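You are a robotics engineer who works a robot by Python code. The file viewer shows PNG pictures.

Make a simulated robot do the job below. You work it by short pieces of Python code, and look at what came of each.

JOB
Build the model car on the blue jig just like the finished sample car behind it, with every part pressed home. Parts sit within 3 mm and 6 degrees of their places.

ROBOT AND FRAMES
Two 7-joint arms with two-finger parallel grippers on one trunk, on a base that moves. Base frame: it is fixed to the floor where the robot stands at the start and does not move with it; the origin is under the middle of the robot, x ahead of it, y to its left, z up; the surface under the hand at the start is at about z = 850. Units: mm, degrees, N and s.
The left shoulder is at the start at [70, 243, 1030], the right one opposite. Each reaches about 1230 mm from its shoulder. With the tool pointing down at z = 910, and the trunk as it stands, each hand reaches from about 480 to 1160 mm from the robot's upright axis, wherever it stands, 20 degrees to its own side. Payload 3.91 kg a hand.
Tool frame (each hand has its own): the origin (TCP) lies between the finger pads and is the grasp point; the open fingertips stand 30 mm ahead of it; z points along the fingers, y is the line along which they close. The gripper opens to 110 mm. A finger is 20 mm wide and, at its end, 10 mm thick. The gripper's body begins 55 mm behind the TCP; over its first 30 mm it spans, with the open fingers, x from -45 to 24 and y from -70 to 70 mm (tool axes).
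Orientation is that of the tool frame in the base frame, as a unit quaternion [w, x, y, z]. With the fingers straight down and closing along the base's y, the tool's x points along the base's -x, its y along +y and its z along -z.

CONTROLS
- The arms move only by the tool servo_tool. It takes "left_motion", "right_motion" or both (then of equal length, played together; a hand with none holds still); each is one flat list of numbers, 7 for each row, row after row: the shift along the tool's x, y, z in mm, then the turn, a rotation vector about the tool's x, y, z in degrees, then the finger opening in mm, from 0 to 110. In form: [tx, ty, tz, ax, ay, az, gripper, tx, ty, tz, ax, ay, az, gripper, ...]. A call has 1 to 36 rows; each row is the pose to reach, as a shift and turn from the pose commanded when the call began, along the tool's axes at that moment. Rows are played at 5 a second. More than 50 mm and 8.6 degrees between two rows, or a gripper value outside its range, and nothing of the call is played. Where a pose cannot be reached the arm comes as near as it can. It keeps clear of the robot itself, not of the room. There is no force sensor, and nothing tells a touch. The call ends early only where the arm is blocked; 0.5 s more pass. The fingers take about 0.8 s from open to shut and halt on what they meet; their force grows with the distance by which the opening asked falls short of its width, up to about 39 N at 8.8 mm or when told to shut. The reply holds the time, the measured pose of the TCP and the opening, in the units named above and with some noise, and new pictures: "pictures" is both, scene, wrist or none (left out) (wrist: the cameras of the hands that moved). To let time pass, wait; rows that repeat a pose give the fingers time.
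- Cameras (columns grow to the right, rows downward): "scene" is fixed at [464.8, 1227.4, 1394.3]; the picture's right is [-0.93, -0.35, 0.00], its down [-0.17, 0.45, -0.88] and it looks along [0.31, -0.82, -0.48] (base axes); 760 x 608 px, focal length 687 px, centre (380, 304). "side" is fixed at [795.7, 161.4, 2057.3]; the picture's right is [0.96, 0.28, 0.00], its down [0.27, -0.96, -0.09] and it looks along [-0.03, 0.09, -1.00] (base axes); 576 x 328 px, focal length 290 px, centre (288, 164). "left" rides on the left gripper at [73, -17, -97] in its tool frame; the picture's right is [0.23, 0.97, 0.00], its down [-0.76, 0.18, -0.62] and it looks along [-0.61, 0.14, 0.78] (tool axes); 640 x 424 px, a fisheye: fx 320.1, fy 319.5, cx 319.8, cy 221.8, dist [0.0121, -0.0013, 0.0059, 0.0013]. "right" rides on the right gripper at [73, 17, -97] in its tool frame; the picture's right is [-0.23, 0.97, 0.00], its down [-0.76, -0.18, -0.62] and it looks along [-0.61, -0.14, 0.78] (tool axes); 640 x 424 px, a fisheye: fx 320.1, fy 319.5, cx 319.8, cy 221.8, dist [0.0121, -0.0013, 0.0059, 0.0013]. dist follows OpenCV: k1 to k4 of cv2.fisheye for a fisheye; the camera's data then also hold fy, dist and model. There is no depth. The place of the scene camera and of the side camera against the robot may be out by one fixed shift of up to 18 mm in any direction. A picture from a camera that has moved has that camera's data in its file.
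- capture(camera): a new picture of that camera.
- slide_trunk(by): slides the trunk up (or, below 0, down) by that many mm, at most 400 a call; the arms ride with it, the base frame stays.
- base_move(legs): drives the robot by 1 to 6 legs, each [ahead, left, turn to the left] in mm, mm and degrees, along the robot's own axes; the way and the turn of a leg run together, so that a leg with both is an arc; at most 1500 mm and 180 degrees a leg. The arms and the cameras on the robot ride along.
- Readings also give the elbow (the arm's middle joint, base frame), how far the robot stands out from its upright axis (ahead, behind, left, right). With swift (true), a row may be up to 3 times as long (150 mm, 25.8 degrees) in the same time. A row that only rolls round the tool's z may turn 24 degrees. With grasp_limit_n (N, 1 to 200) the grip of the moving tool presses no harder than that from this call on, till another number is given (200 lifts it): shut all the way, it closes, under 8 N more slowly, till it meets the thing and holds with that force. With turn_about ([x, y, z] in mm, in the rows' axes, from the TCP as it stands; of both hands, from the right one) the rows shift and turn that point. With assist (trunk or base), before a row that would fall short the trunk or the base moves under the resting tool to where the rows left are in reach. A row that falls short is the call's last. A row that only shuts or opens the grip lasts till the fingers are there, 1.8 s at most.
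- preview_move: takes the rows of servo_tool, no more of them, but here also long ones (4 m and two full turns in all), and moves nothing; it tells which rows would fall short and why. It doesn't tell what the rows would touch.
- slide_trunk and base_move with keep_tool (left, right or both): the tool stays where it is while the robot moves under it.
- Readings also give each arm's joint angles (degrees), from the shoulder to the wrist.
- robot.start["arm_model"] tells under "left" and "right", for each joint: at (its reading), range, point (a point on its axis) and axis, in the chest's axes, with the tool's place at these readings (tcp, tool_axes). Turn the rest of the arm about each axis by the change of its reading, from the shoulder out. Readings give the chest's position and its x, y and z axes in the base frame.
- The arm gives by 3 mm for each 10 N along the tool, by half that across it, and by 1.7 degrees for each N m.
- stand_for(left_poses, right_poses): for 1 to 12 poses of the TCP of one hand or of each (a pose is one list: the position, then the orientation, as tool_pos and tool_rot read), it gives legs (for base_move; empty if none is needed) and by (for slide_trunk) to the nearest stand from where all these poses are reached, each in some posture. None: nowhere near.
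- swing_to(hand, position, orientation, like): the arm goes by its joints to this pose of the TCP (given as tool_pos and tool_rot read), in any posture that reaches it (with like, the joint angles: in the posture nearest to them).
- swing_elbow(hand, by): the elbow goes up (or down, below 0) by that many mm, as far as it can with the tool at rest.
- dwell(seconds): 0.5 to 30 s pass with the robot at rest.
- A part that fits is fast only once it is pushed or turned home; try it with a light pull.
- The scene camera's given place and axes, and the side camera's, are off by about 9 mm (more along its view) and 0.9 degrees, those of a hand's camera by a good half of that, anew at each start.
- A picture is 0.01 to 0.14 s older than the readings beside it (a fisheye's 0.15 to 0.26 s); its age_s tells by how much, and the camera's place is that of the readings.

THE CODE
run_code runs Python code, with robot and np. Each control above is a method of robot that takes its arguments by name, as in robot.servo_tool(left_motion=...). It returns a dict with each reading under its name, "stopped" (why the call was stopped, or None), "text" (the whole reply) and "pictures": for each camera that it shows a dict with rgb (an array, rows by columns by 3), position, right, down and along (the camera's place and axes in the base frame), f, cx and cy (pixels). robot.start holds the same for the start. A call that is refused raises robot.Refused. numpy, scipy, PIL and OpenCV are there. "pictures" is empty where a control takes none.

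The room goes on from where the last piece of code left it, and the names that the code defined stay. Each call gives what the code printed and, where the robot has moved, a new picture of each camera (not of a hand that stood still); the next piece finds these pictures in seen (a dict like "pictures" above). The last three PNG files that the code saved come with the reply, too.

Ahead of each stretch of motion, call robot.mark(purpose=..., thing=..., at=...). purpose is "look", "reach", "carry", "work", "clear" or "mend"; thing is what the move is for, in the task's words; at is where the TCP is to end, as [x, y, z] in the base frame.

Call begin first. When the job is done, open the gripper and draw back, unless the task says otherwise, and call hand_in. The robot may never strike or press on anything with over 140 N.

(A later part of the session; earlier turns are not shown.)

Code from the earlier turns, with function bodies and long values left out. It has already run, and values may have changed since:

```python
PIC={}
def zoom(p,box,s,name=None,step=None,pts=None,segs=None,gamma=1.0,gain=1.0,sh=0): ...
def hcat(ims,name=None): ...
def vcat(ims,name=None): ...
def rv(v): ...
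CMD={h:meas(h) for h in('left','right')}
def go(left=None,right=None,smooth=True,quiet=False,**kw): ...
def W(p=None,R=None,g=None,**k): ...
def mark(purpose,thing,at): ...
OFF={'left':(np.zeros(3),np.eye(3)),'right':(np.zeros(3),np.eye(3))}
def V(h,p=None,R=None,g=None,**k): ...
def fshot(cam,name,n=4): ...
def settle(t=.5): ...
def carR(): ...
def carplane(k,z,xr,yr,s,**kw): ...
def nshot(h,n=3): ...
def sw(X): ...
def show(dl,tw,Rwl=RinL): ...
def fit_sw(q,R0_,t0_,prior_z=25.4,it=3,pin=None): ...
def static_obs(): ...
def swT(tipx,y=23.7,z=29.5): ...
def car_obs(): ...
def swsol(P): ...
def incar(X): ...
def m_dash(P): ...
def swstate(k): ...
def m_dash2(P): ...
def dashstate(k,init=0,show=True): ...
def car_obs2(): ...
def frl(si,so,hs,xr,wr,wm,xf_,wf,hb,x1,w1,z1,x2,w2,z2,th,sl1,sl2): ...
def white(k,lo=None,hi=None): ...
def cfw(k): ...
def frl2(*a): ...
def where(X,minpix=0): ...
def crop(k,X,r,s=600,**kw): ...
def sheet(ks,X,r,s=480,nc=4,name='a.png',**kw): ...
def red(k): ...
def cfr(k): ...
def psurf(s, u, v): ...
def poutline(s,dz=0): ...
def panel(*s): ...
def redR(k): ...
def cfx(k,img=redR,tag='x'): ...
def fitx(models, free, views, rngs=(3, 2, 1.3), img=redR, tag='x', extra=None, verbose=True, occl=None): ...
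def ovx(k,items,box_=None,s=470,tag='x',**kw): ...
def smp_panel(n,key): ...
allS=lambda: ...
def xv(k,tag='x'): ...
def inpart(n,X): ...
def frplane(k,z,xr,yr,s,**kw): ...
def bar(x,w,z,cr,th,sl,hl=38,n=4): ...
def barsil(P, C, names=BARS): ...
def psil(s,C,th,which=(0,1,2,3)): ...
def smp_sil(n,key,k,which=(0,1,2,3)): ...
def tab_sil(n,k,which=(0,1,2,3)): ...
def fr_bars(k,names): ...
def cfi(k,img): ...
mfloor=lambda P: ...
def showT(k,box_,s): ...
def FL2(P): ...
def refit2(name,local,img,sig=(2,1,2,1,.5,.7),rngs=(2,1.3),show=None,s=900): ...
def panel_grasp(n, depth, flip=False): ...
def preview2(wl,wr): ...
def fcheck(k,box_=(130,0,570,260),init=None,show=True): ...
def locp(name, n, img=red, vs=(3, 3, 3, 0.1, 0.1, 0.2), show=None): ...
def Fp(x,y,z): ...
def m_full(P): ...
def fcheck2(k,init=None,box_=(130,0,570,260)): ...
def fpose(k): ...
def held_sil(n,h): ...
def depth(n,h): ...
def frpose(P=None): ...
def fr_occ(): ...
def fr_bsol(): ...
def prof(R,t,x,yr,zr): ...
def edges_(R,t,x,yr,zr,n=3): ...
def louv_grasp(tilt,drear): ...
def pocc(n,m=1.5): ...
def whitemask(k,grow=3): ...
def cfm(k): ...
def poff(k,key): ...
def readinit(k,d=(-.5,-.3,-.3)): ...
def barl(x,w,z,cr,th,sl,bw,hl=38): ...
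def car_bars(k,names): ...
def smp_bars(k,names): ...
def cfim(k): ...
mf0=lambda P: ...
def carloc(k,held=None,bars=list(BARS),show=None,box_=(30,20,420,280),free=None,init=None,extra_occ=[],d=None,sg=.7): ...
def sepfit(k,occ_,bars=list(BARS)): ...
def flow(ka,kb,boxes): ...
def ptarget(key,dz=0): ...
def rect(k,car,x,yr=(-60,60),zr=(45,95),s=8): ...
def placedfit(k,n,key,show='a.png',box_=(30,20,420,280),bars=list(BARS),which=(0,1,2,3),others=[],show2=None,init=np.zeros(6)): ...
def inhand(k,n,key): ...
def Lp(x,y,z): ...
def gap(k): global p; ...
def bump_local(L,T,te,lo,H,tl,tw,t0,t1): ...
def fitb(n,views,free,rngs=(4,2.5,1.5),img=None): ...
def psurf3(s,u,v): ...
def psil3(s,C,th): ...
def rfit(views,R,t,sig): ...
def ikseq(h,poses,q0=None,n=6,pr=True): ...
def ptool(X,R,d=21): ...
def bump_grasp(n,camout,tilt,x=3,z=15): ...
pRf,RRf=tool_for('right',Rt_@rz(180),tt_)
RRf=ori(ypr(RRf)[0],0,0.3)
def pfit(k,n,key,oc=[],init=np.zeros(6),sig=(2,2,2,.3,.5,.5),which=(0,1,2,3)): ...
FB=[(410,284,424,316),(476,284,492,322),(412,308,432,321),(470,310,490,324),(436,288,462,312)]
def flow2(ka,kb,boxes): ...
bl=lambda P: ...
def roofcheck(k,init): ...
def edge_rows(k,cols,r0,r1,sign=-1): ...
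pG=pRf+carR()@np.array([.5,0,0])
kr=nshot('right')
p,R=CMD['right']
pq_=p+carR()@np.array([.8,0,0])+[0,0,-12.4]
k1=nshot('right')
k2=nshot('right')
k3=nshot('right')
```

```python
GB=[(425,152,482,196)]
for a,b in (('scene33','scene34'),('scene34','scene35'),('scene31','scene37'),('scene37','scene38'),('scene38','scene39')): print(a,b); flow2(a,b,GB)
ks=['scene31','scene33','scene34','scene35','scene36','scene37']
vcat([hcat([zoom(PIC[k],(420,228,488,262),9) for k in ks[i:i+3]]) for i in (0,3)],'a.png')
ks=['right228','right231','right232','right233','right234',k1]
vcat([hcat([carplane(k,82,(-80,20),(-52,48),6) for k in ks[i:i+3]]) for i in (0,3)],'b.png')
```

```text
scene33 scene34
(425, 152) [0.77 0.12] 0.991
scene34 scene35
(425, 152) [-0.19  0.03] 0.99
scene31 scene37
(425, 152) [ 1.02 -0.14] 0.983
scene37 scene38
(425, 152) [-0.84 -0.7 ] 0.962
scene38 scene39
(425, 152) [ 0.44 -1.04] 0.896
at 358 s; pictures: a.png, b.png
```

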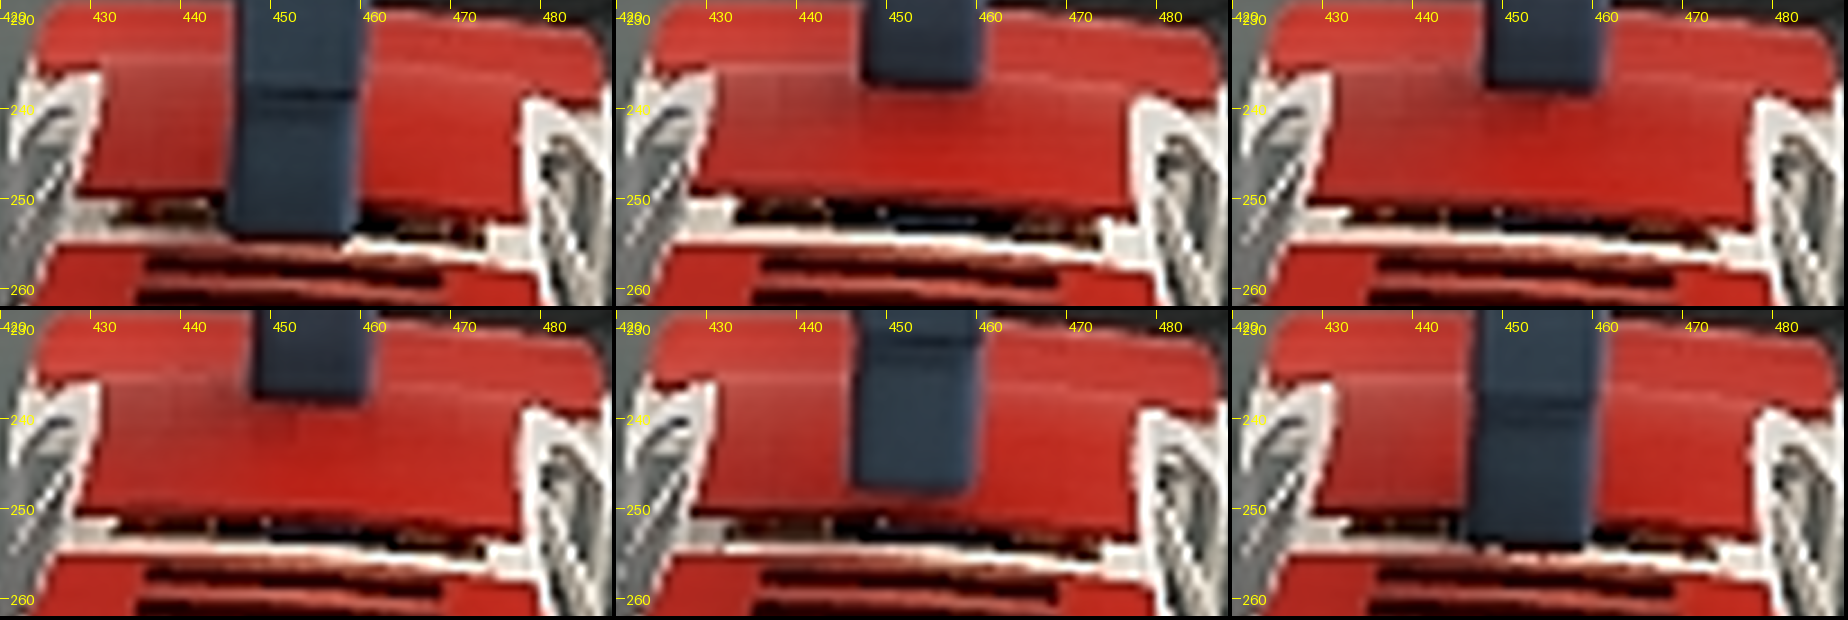

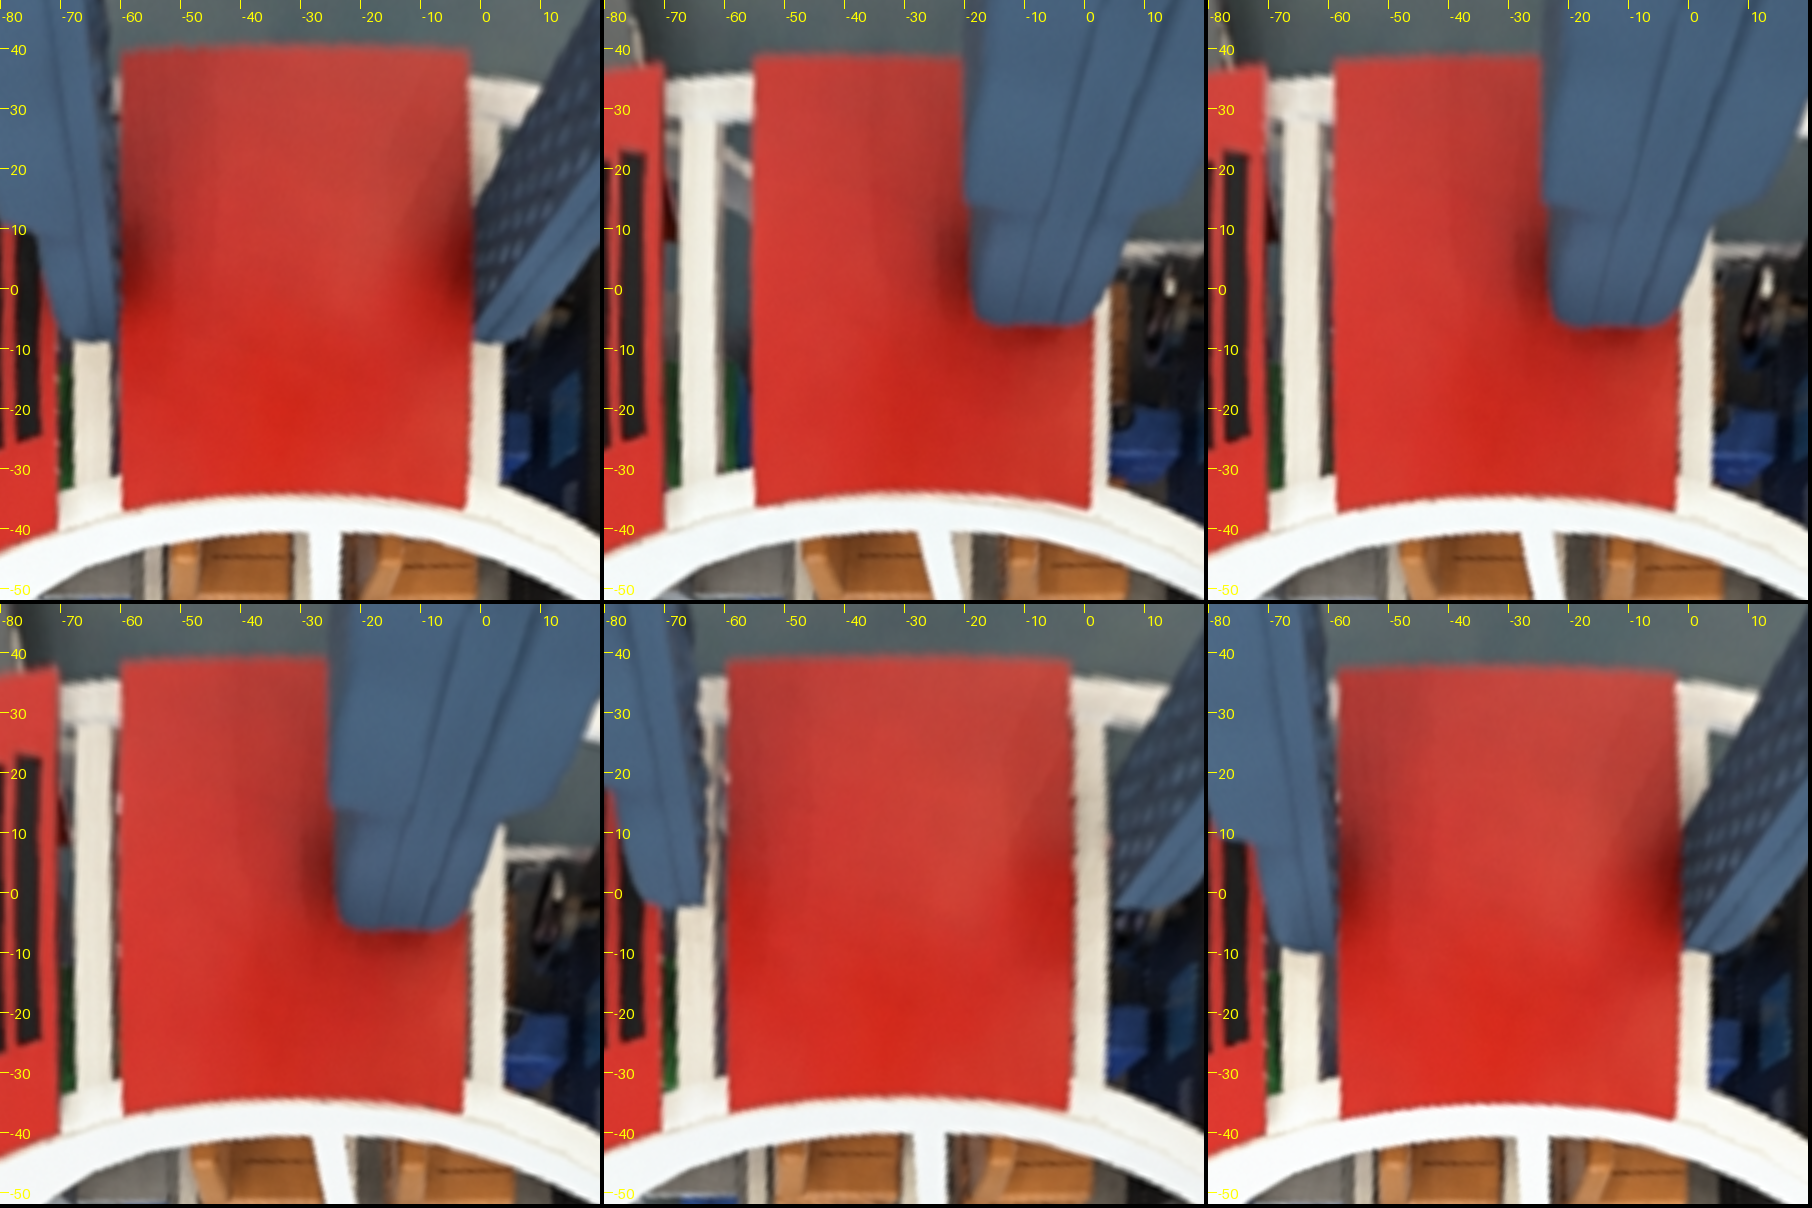

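```python
p,R=CMD['right']; cy=carR()[:,1]
Rn=rv(cy*-1.1)@R; c=p+R[:,2]*37; pn=c-Rn[:,2]*37+carR()@np.array([-1.0,-.3,0])
mark('mend','roof',pn-OFF['right'][0]+[0,0,-3])
go(right=[W(pn,Rn,n=2),W(pn+[0,0,-3.3],v=1.7)],smooth=False,grasp_limit_n=30); settle()
k4=nshot('right'); fshot('scene','scene40',6); roofcheck(k4,[.4,.5,.5,0,0,0]); pN,RN=CMD['right']
```

```text
right [ 689.7  303.7 1013.9] [13.44  0.13 -0.82] w 55.6 | err [-0.34 -1.75  1.94] [ 0.06 -0.18  0.09] | q [103.  -1. -83.  96. -77.  96. -94.]
right238:274/0.64 bars:149/0.22 sill:53/1.26
   v_right238 [-2.87 -0.37 -0.12  0.03 -0.02  0.33] +- [0.15 0.11 0.08 0.06 0.07 0.07]
vis right238 [ 687.49  303.98 1014.36] [13.67  0.2  -0.81] cmd-vis [ 2.55  1.47 -2.4 ] [-0.09  0.24 -0.32] read-vis [ 2.11 -0.28 -0.66] [-0.02  0.06 -0.23]
roof:137/0.15
   pf [0.81 1.14 0.55 0.09 0.31 0.09] +- [0.09 0.14 0.23 0.19 0.33 0.13]
hood:123/0.23
   pf [ 0.14  0.32  0.03  0.15 -0.4   0.1 ] +- [0.54 0.22 0.57 0.22 0.24 0.23]
louv:111/0.17
   pf [ 0.47 -1.41  5.7   0.02  0.56 -0.05] +- [0.33 0.24 0.87 0.27 0.4  0.13]
at 360 s; pictures: scene, side, a.png
```

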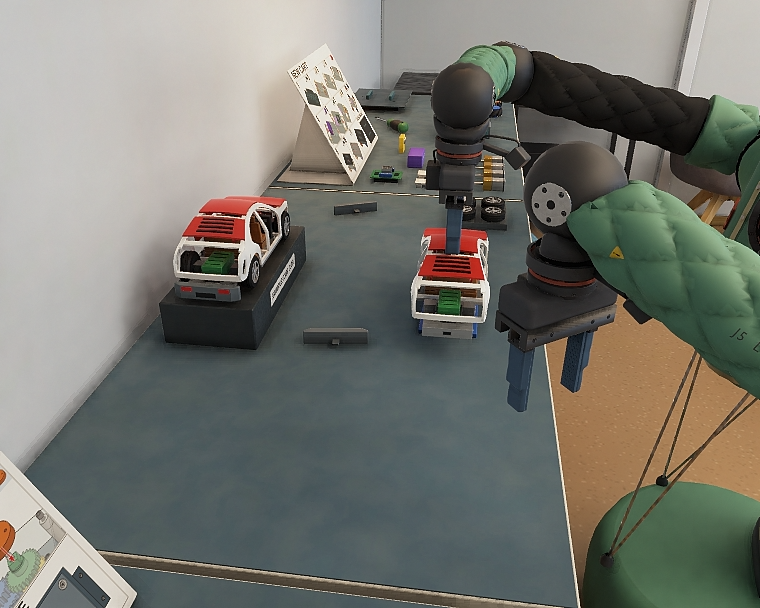

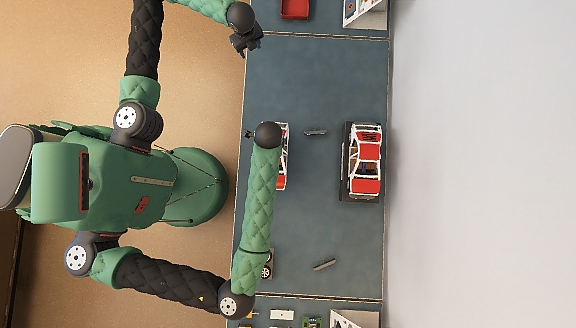

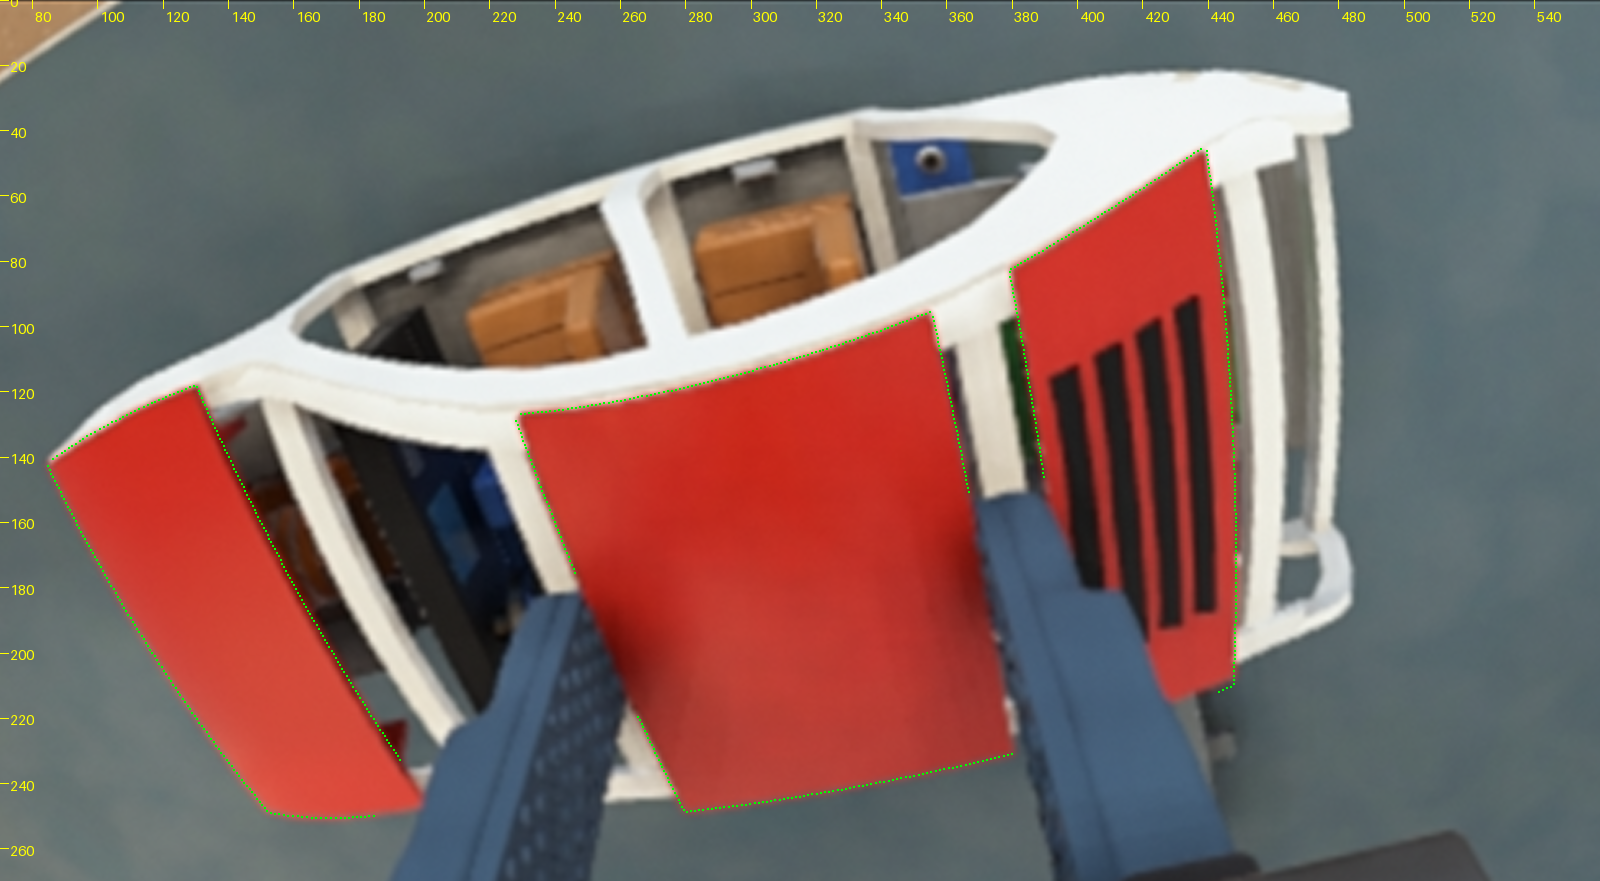

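```python
pN=pN+carR()@np.array([-.6,-.7,0])
mark('work','roof',pN-OFF['right'][0])
go(right=[W(pN,n=1),W(pN+[0,0,-9.5],v=2.4),W(n=2)],smooth=False); settle()
k5=nshot('right'); fshot('scene','scene41',6); roofcheck(k5,[.4,.5,0,0,0,0]); flow2('scene40','scene41',FB[:4]+GB)
```

```text
right [ 688.5  304.  1013.4] [13.33  0.48 -0.86] w 55.6 | err [-0.72 -1.86 10.94] [ 0.1  -0.52 -0.02] | q [103.  -1. -83.  96. -78.  96. -94.]
right239:298/0.61 bars:154/0.22 sill:52/1.26
   v_right239 [-1.89 -1.76  0.1  -0.01 -0.03  0.25] +- [0.14 0.11 0.08 0.05 0.07 0.07]
vis right239 [ 687.    303.62 1013.41] [13.63  0.52 -0.88] cmd-vis [  2.21   2.24 -10.95] [-0.1   0.56 -0.28] read-vis [ 1.6   0.38 -0.01] [-0.11  0.03 -0.31]
roof:137/0.15
   pf [ 1.15  0.64 -0.2  -0.03  0.05  0.05] +- [0.09 0.14 0.22 0.18 0.33 0.13]
hood:122/0.23
   pf [ 0.4   0.3  -0.25  0.17 -0.32  0.1 ] +- [0.54 0.23 0.56 0.22 0.24 0.23]
louv:111/0.15
   pf [ 0.46 -1.43  5.43  0.04  0.55 -0.04] +- [0.33 0.24 0.86 0.27 0.4  0.13]
(410, 284) [-0.01  0.03] 0.999
(476, 284) [0.02 0.05] 0.999
(412, 308) [-0.01  0.04] 0.998
(470, 310) [0.01 0.1 ] 0.996
(425, 152) [0.85 0.38] 0.958
at 362 s; pictures: scene, side, a.png
```

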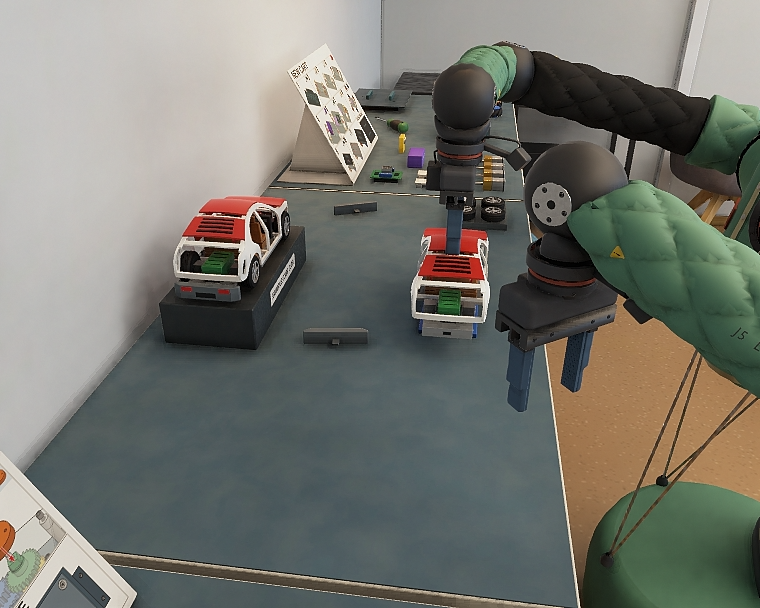

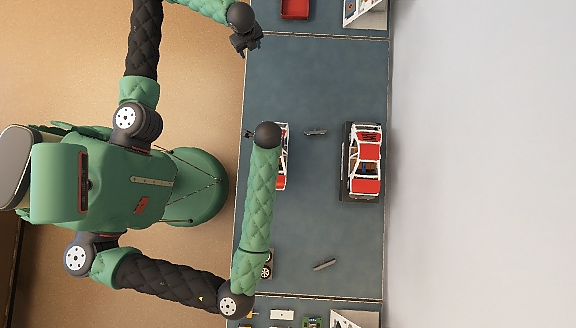

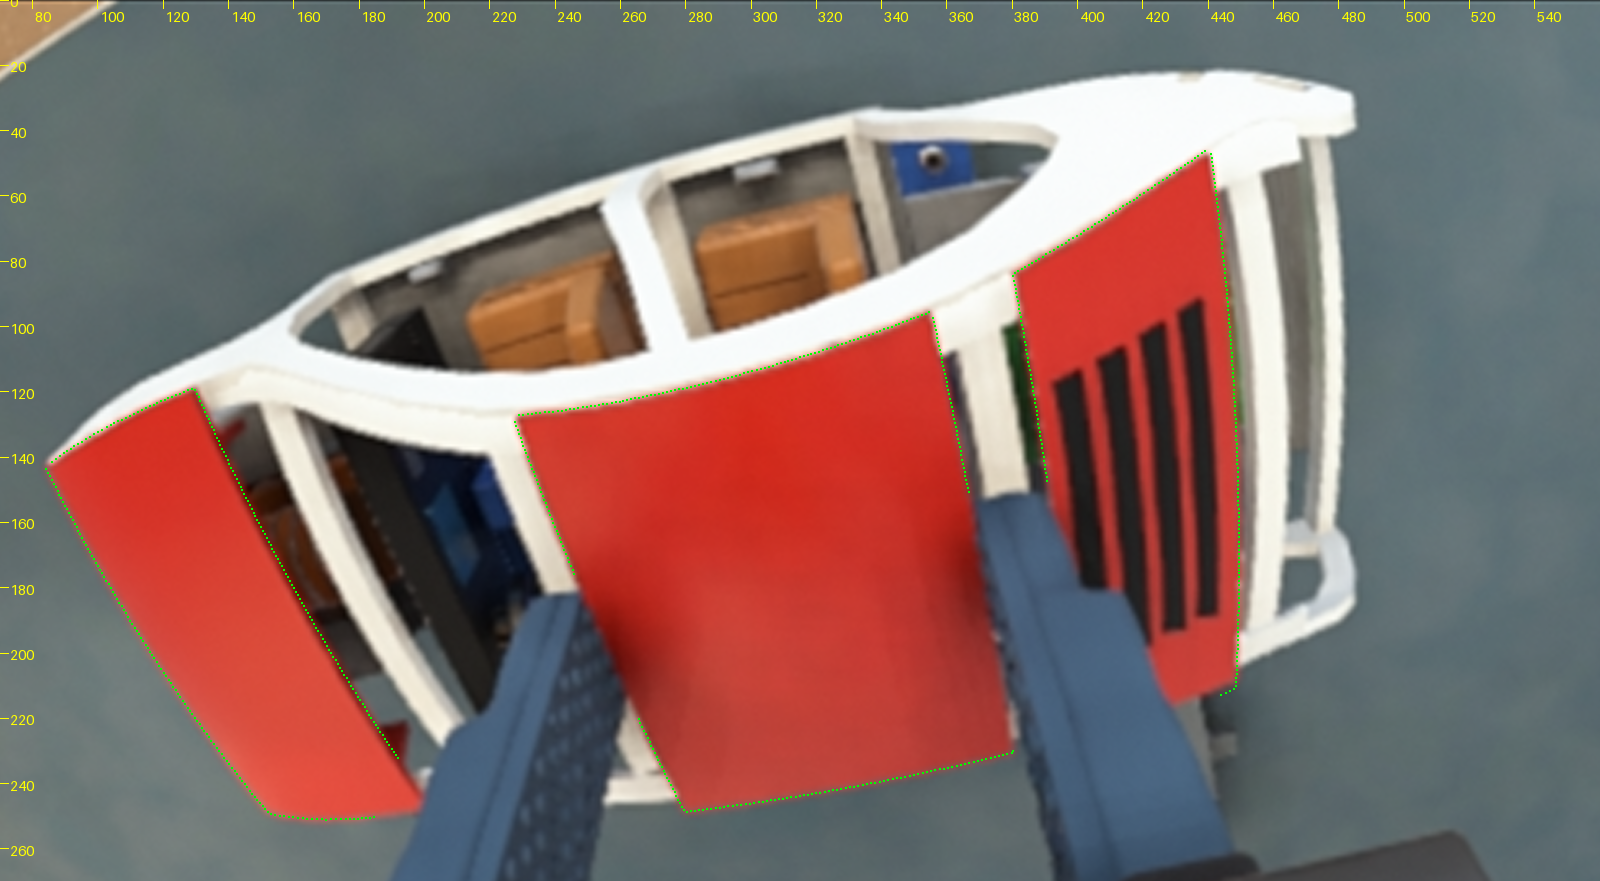

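```python
pN2=pN+[.4,-.8,0]
go(right=[W(pN2,v=3.2),W(pN2+[0,0,2.6],v=1.3)],smooth=False); settle()
k6=nshot('right'); fshot('scene','scene42',6); roofcheck(k6,[1,.6,0,0,0,0]); flow2('scene41','scene42',FB[:4]+GB+[(427,240,444,254),(461,242,480,256)])
```

```text
right [ 687.7  304.1 1015.4] [13.44  0.23 -0.95] w 55.6 | err [-1.92 -0.96  0.84] [-0.04 -0.3   0.09] | q [103.  -1. -82.  97. -77.  96. -94.]
right240:286/0.63 bars:136/0.22 sill:52/1.37
   v_right240 [-2.59 -1.11  0.61  0.02 -0.02  0.29] +- [0.15 0.11 0.08 0.06 0.07 0.07]
vis right240 [ 686.53  304.01 1016.14] [13.65  0.23 -0.86] cmd-vis [ 3.08  1.05 -1.59] [-0.05  0.28 -0.3 ] read-vis [ 1.47 -0.01 -0.94] [-0.09 -0.02 -0.21]
roof:138/0.18
   pf [ 0.63  0.23  2.36 -0.16  0.02 -0.01] +- [0.09 0.13 0.21 0.18 0.33 0.12]
hood:121/0.24
   pf [ 0.29  0.22 -0.02  0.18 -0.32  0.04] +- [0.54 0.23 0.57 0.22 0.24 0.23]
louv:108/0.23
   pf [ 0.32 -1.43  5.49 -0.    0.59 -0.07] +- [0.32 0.25 0.88 0.27 0.4  0.14]
(410, 284) [ 0.   -0.06] 0.999
(476, 284) [-0.02 -0.03] 0.998
(412, 308) [ 0.08 -0.05] 0.997
(470, 310) [-0.02 -0.21] 0.989
(425, 152) [-0.09 -1.03] 0.927
(427, 240) [ 0.38 -1.31] 0.94
(461, 242) [ 0.19 -0.9 ] 0.917
at 363 s; pictures: scene, side, a.png
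```

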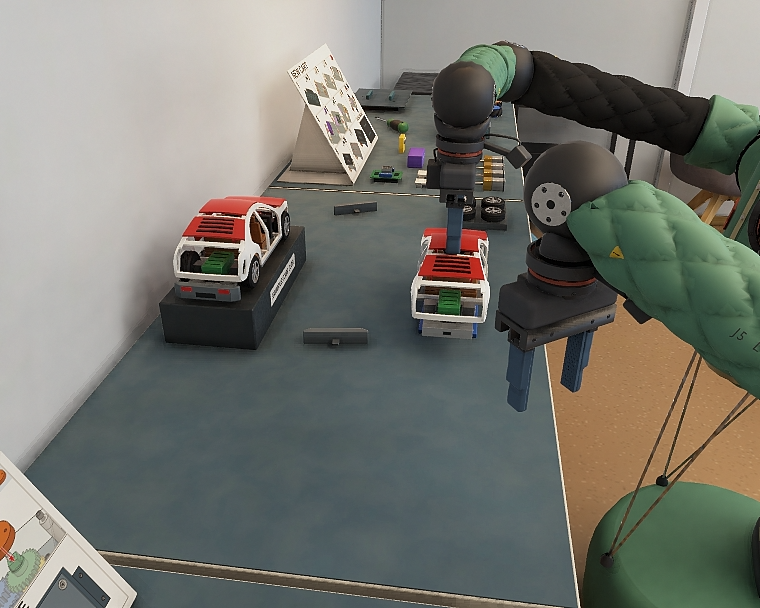

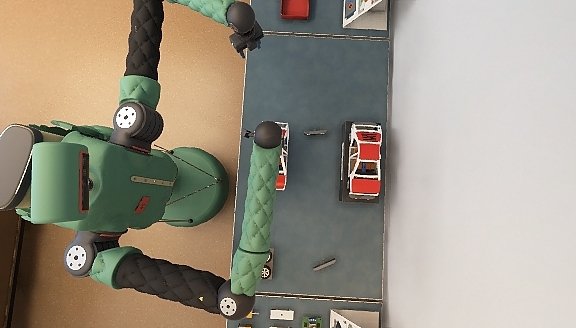

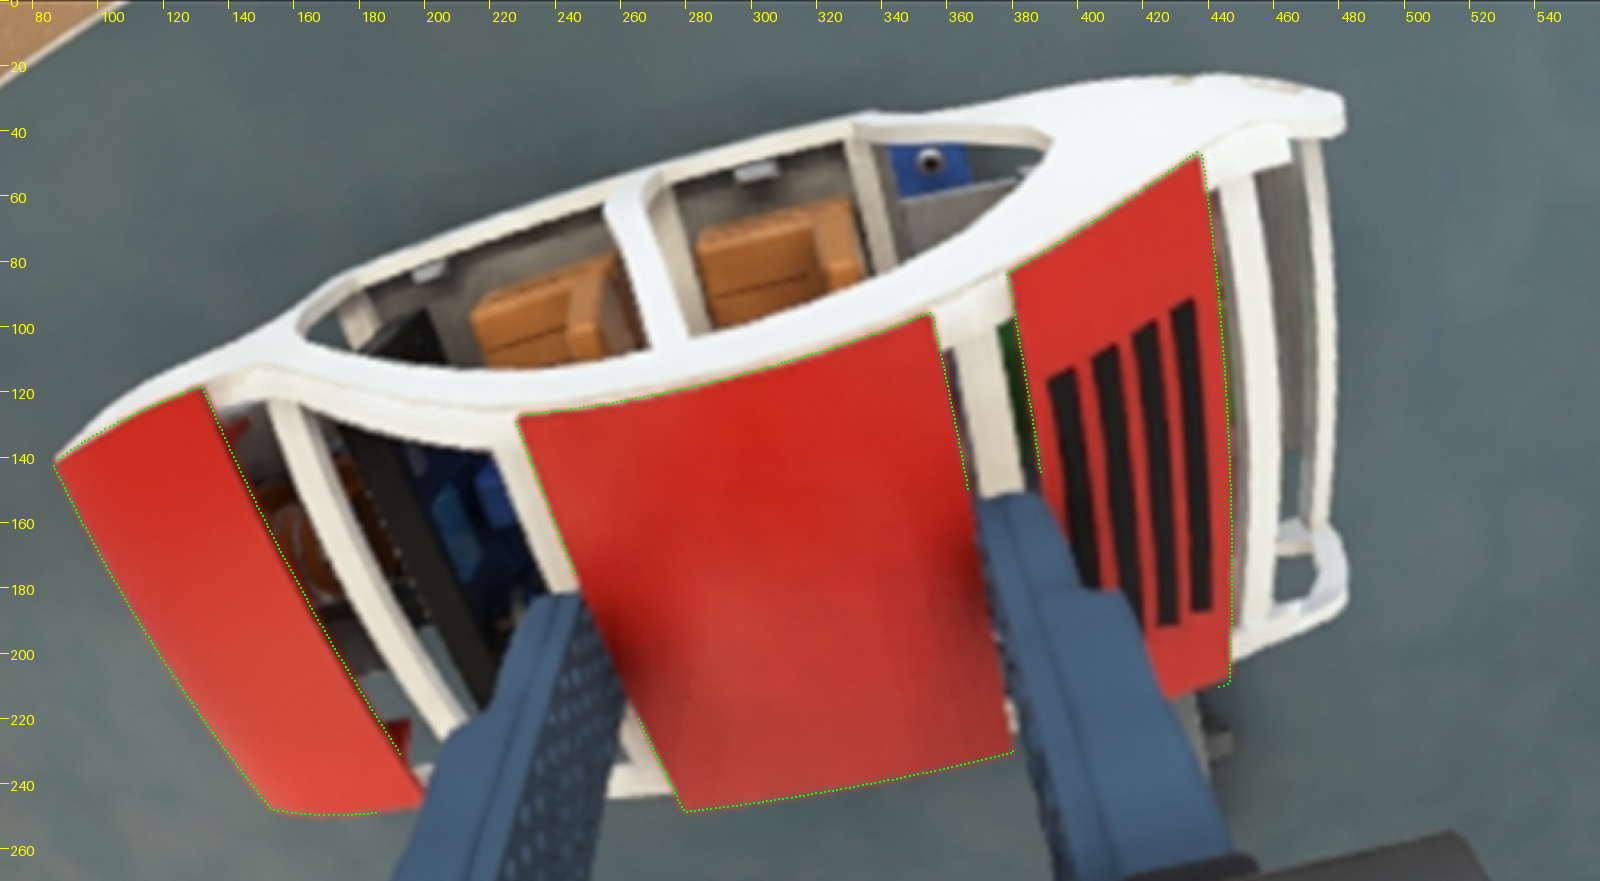

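```python
p,R=CMD['right']; pN=p+carR()@np.array([.5,.4,0])+[0,0,-2.55]
mark('work','roof',pN-OFF['right'][0])
go(right=[W(pN+[0,0,1],n=1),W(pN+[0,0,-12],v=2.6),W(n=2)],smooth=False,grasp_limit_n=39); settle()
k7=nshot('right'); fshot('scene','scene43',6); roofcheck(k7,[1,.6,0,0,0,0])
go(right=[W(pN+[0,0,-1.5],v=3)],smooth=False); settle()
k8=nshot('right'); fshot('scene','scene44',6); roofcheck(k8,[1,.6,0,0,0,0])
```

```text
right [ 689.8  303.4 1012.3] [13.33  0.5  -0.64] w 55.7 | err [-0.32 -1.27 12.29] [ 0.33 -0.49 -0.02] | q [102.  -1. -83.  96. -78.  96. -95.]
right241:288/0.67 bars:155/0.24 sill:52/1.21
   v_right241 [-1.7  -0.54  1.29  0.01 -0.02  0.26] +- [0.15 0.11 0.08 0.05 0.07 0.07]
vis right241 [ 687.37  303.56 1012.77] [13.55  0.25 -0.58] cmd-vis [  2.76   1.11 -12.76] [-0.33  0.24 -0.2 ] read-vis [ 2.43 -0.06 -0.57] [-0.12 -0.15 -0.11]
roof:137/0.15
   pf [ 1.08  0.79 -0.11 -0.21  0.07 -0.  ] +- [0.09 0.14 0.22 0.18 0.32 0.13]
hood:123/0.23
   pf [ 0.39  0.31 -0.15  0.14 -0.44  0.08] +- [0.52 0.22 0.54 0.22 0.24 0.22]
louv:111/0.20
   pf [ 0.43 -1.12  5.38  0.02  0.53 -0.13] +- [0.33 0.25 0.87 0.27 0.41 0.13]
right [ 689.8  303.4 1012.3] [13.44  0.37 -0.74] w 55.7 | err [-0.32 -1.27  1.79] [ 0.2  -0.39  0.09] | q [102.  -1. -83.  97. -78.  96. -94.]
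right242:287/0.65 bars:155/0.21 sill:52/1.10
   v_right242 [-1.76 -0.55  1.26  0.01 -0.02  0.29] +- [0.15 0.1  0.08 0.05 0.07 0.07]
vis right242 [ 687.33  303.49 1012.76] [13.59  0.28 -0.57] cmd-vis [ 2.79  1.18 -2.26] [-0.34  0.26 -0.24] read-vis [ 2.47 -0.09 -0.46] [-0.13 -0.13 -0.15]
roof:137/0.16
   pf [ 1.12  0.78 -0.11 -0.14  0.11  0.02] +- [0.09 0.14 0.22 0.18 0.32 0.12]
hood:123/0.21
   pf [ 0.43  0.31 -0.27  0.14 -0.36 -0.01] +- [0.52 0.23 0.54 0.22 0.24 0.23]
louv:112/0.16
   pf [ 0.49 -1.2   5.51  0.02  0.53 -0.08] +- [0.33 0.24 0.87 0.27 0.4  0.13]
at 367 s; pictures: scene, right, side, a.png
```

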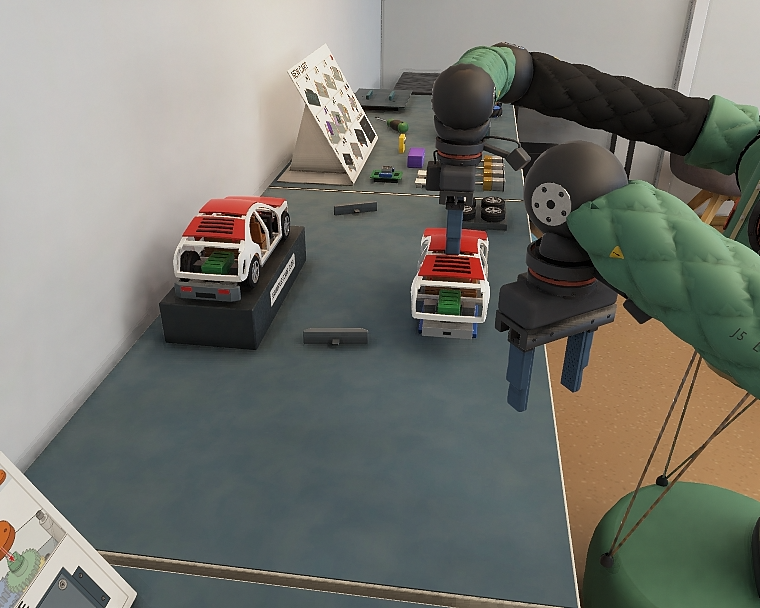

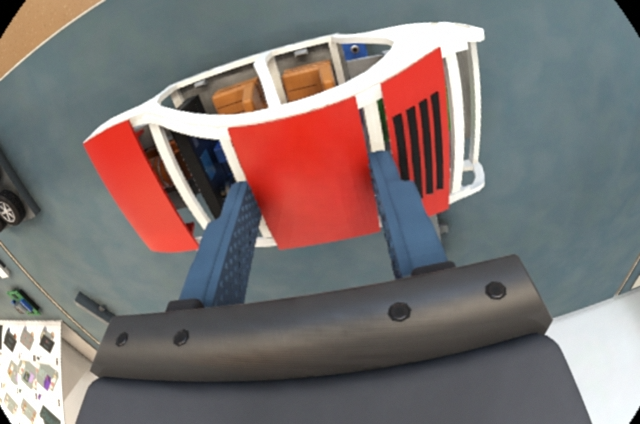

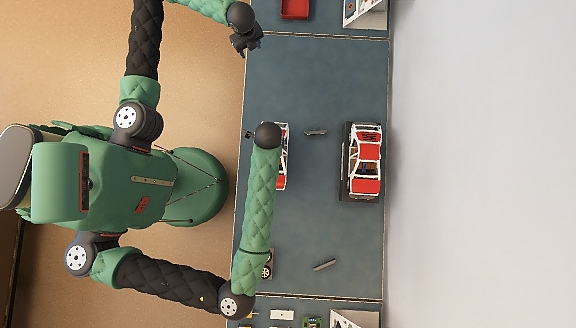

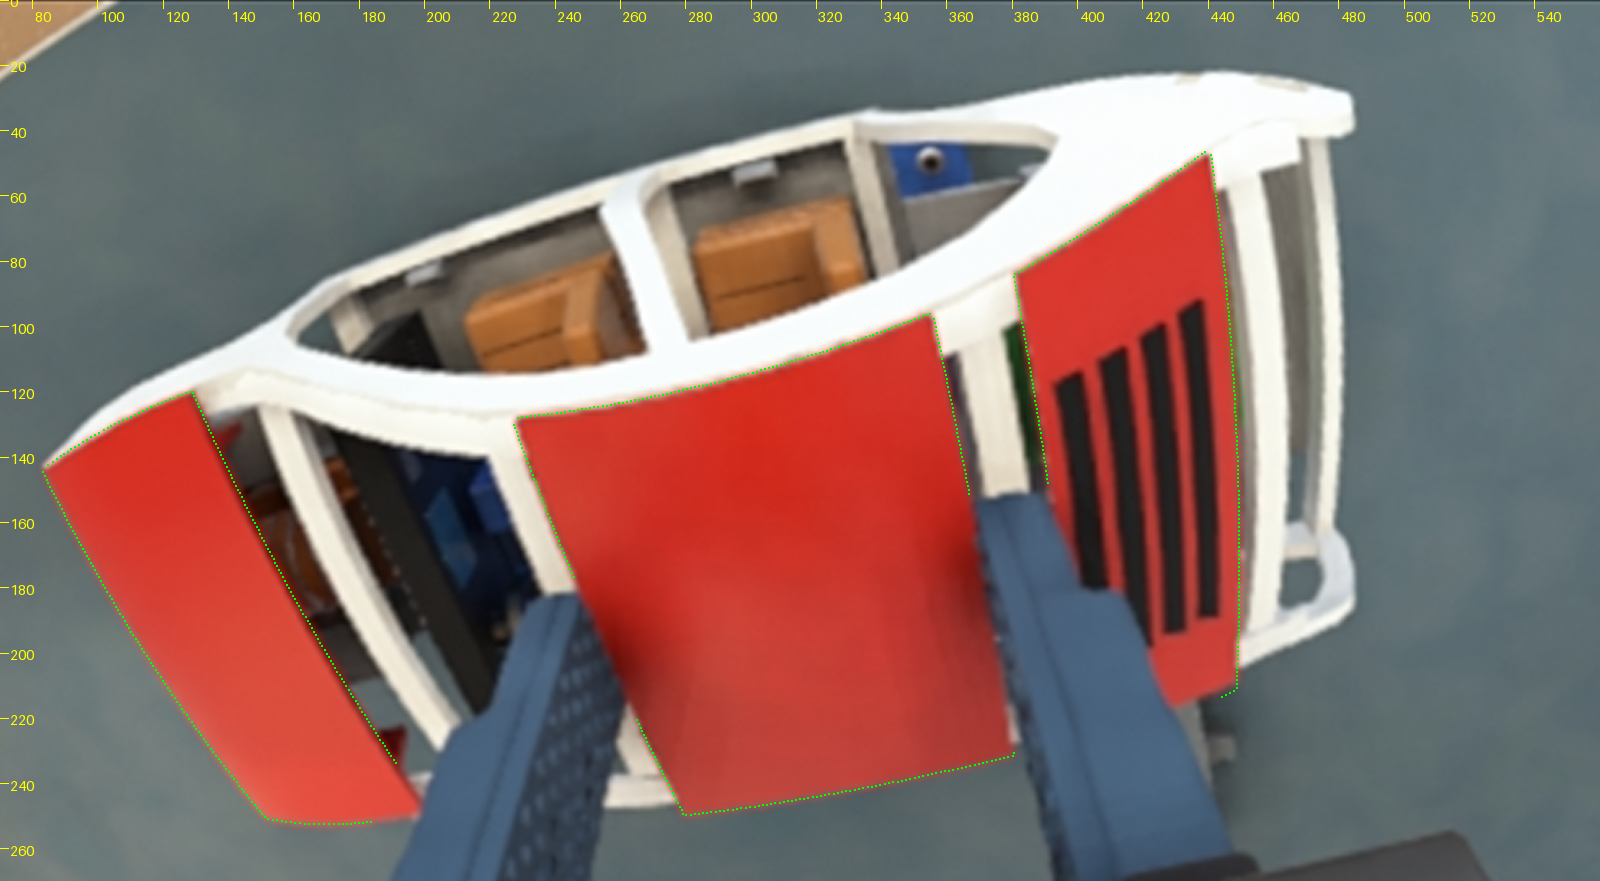

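```python
p,R=CMD['right']
go(right=[W(n=4)],smooth=False,grasp_limit_n=2.5)
go(right=[W(p+[0,0,3.0],v=1.0)],smooth=False); settle()
k9=nshot('right'); fshot('scene','scene45',6); roofcheck(k9,[1,.6,0.5,0,0,0]); flow2('scene44','scene45',FB[:4]+GB+[(427,240,444,254),(461,242,480,256)])
```

```text
right [ 689.8  303.5 1012.2] [13.33  0.02 -0.81] w 56.4 | err [-0.32 -1.17  1.69] [ 0.05 -0.06 -0.03] | q [102.  -1. -83.  97. -77.  96. -94.]
right [ 688.8  303.3 1015.1] [13.44 -0.01 -1.04] w 56.4 | err [-1.32 -1.37  1.59] [-0.18 -0.09  0.09] | q [103.  -1. -82.  96. -77.  96. -94.]
right243:282/0.58 bars:148/0.24 sill:52/1.38
   v_right243 [-1.53 -1.03 -0.6   0.03 -0.02  0.28] +- [0.14 0.11 0.08 0.05 0.07 0.07]
vis right243 [ 686.79  303.02 1015.29] [13.64  0.01 -0.97] cmd-vis [ 3.33  1.65 -1.78] [ 0.1   0.09 -0.29] read-vis [ 2.21  0.58 -0.59] [-0.17 -0.12 -0.31]
roof:141/0.15
   pf [ 1.7   0.3   2.06  0.02 -0.18  0.11] +- [0.09 0.13 0.21 0.18 0.33 0.11]
hood:120/0.27
   pf [ 0.26  0.27 -0.16  0.2  -0.19  0.02] +- [0.57 0.22 0.6  0.22 0.26 0.23]
louv:108/0.21
   pf [ 0.54 -1.55  5.79  0.04  0.61 -0.03] +- [0.33 0.25 0.89 0.27 0.41 0.14]
(410, 284) [0.01 0.02] 0.999
(476, 284) [0.01 0.01] 1.0
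(412, 308) [-0.02 -0.  ] 1.0
(470, 310) [-0.    0.01] 1.0
(425, 152) [-0.17 -0.83] 0.941
(427, 240) [ 0.39 -1.2 ] 0.956
(461, 242) [ 0.09 -0.83] 0.926
at 370 s; pictures: scene, side, a.png
```

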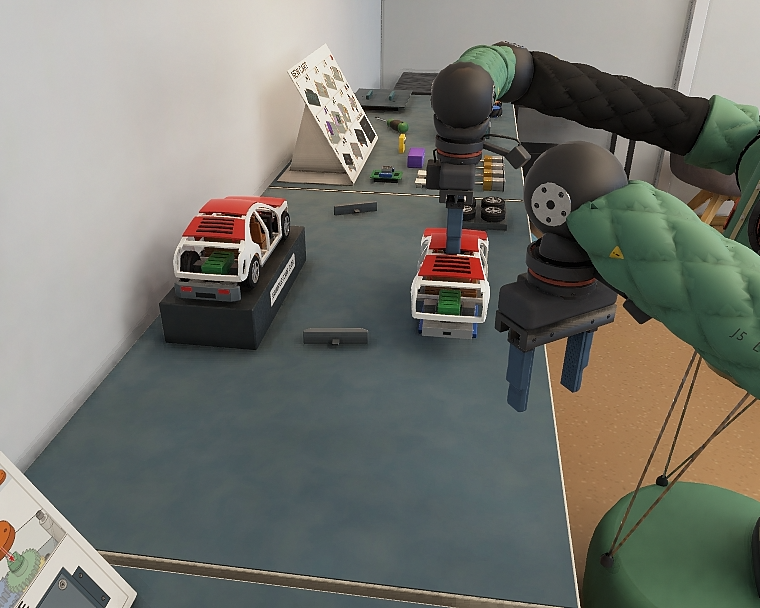

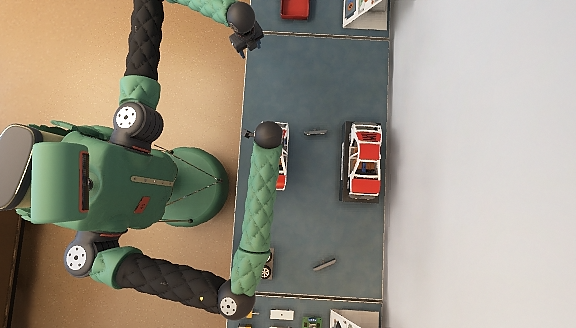

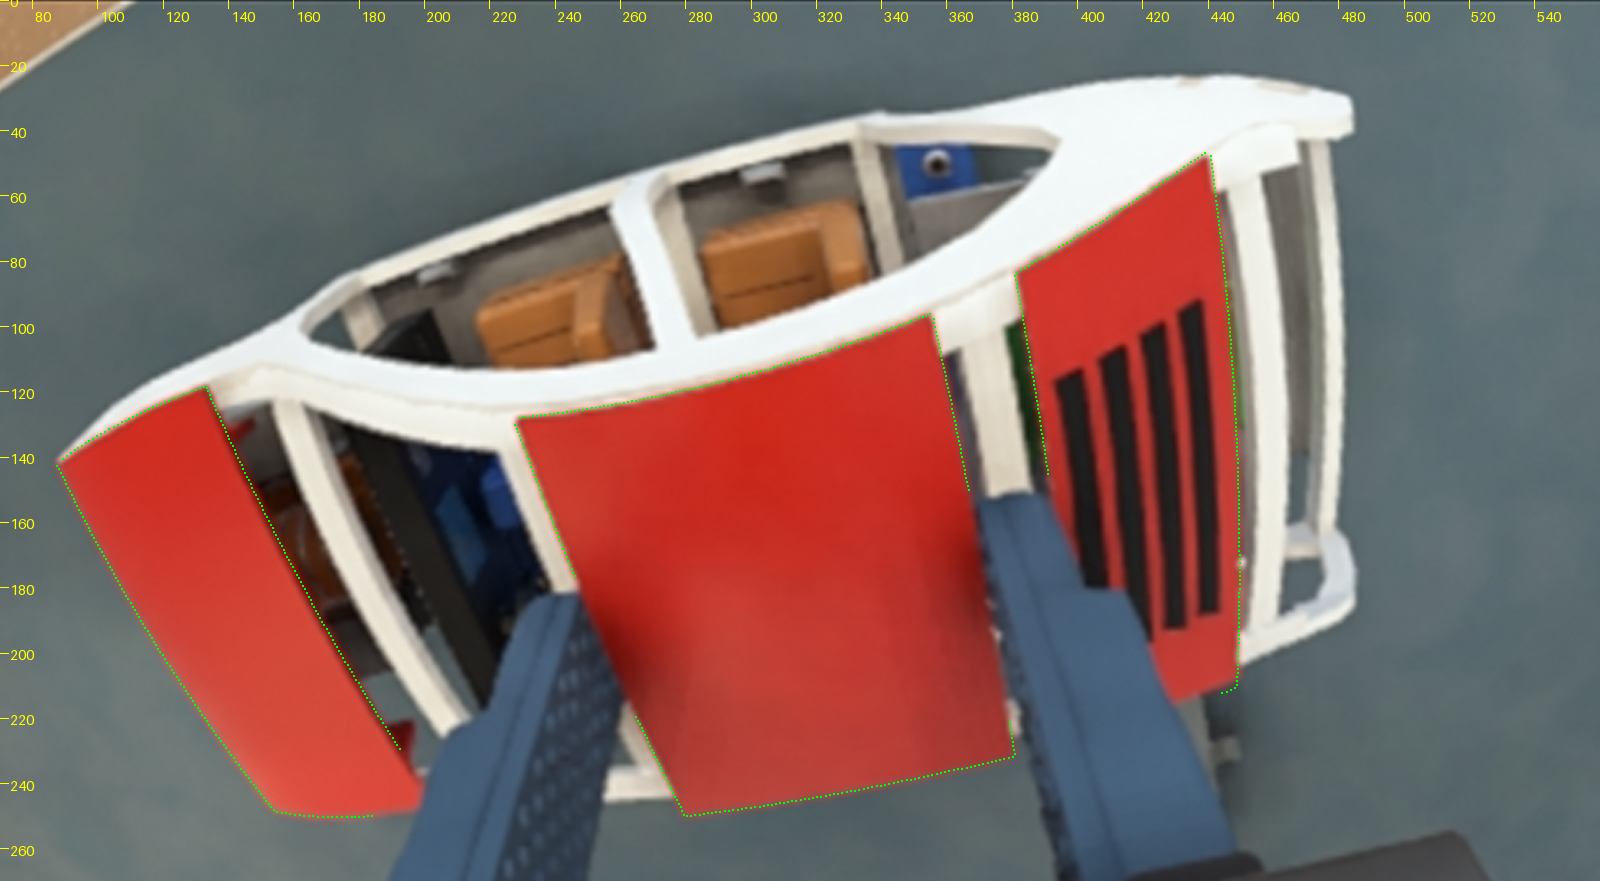

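```python
p,R=CMD['right']; pN=p+carR()@np.array([-.45,.4,0])+[0,0,-2.2]
mark('work','roof',pN-OFF['right'][0])
go(right=[W(pN+[0,0,2.2],n=2),W(pN+[0,0,-10],v=2.6),W(n=1),W(pN+[0,0,-1.2],v=3)],smooth=False,grasp_limit_n=39); settle()
k10=nshot('right'); fshot('scene','scene46',6); roofcheck(k10,[1,.6,0,0,0,0])
p,R=CMD['right']
go(right=[W(n=4)],smooth=False,grasp_limit_n=1)
go(right=[W(p+[0,0,2.4],v=.8)],smooth=False); settle()
k11=nshot('right'); fshot('scene','scene47',6); roofcheck(k11,[1,.6,0.5,0,0,0]); flow2('scene46','scene47',GB+[(427,240,444,254),(461,242,480,256)])
```

```text
right [ 689.6  305.4 1011.9] [13.21 -0.12 -1.02] w 55.7 | err [-0.81  0.2   1.79] [-0.19  0.02 -0.14] | q [102.  -1. -83.  96. -77.  96. -95.]
right244:290/0.61 bars:160/0.25 sill:52/0.12
   v_right244 [-2.   -1.54 -0.71  0.08  0.01  0.31] +- [0.13 0.1  0.08 0.05 0.07 0.06]
vis right244 [ 688.07  304.14 1012.89] [13.61 -0.26 -1.08] cmd-vis [ 2.34  1.07 -2.78] [ 0.28 -0.15 -0.25] read-vis [ 1.53  1.26 -0.99] [ 0.09 -0.12 -0.4 ]
roof:137/0.13
   pf [ 0.96  1.45 -0.09 -0.29 -0.03  0.12] +- [0.09 0.14 0.22 0.18 0.32 0.12]
hood:122/0.20
   pf [ 0.36  0.95 -0.02  0.06 -0.54  0.1 ] +- [0.52 0.21 0.54 0.22 0.24 0.22]
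louv:112/0.18
   pf [ 0.25 -0.46  5.24  0.02  0.46 -0.05] +- [0.32 0.24 0.87 0.27 0.4  0.14]
right [ 689.6  305.  1011.8] [13.21  0.12 -0.94] w 56.5 | err [-0.81 -0.2   1.69] [-0.05 -0.19 -0.14] | q [102.  -1. -83.  96. -77.  96. -94.]
right [ 689.2  305.5 1013. ] [13.21  0.11 -1.05] w 56.5 | err [-1.21  0.3   0.49] [-0.16 -0.2  -0.14] | q [102.  -1. -83.  96. -77.  96. -94.]
right245:279/0.57 bars:159/0.24 sill:52/0.14
   v_right245 [-2.12 -1.65 -0.99  0.04  0.    0.31] +- [0.13 0.1  0.08 0.05 0.07 0.06]
vis right245 [ 688.07  303.97 1012.93] [13.51  0.09 -0.99] cmd-vis [ 2.34  1.23 -0.42] [ 0.11  0.17 -0.16] read-vis [1.23 1.63 0.07] [-0.05 -0.03 -0.3 ]
roof:142/0.13
   pf [ 1.1   1.54  0.   -0.23 -0.03 -0.04] +- [0.08 0.13 0.21 0.18 0.32 0.11]
hood:122/0.19
   pf [ 0.41  0.76  0.1   0.12 -0.41  0.04] +- [0.54 0.22 0.56 0.22 0.24 0.22]
louv:112/0.20
   pf [ 0.38 -0.35  5.4  -0.02  0.46 -0.15] +- [0.32 0.24 0.86 0.27 0.4  0.13]
(425, 152) [ 0.6  -0.63] 0.959
(427, 240) [-0.04 -1.02] 0.973
(461, 242) [ 0.08 -1.1 ] 0.984
at 375 s; pictures: scene, side, a.png
```

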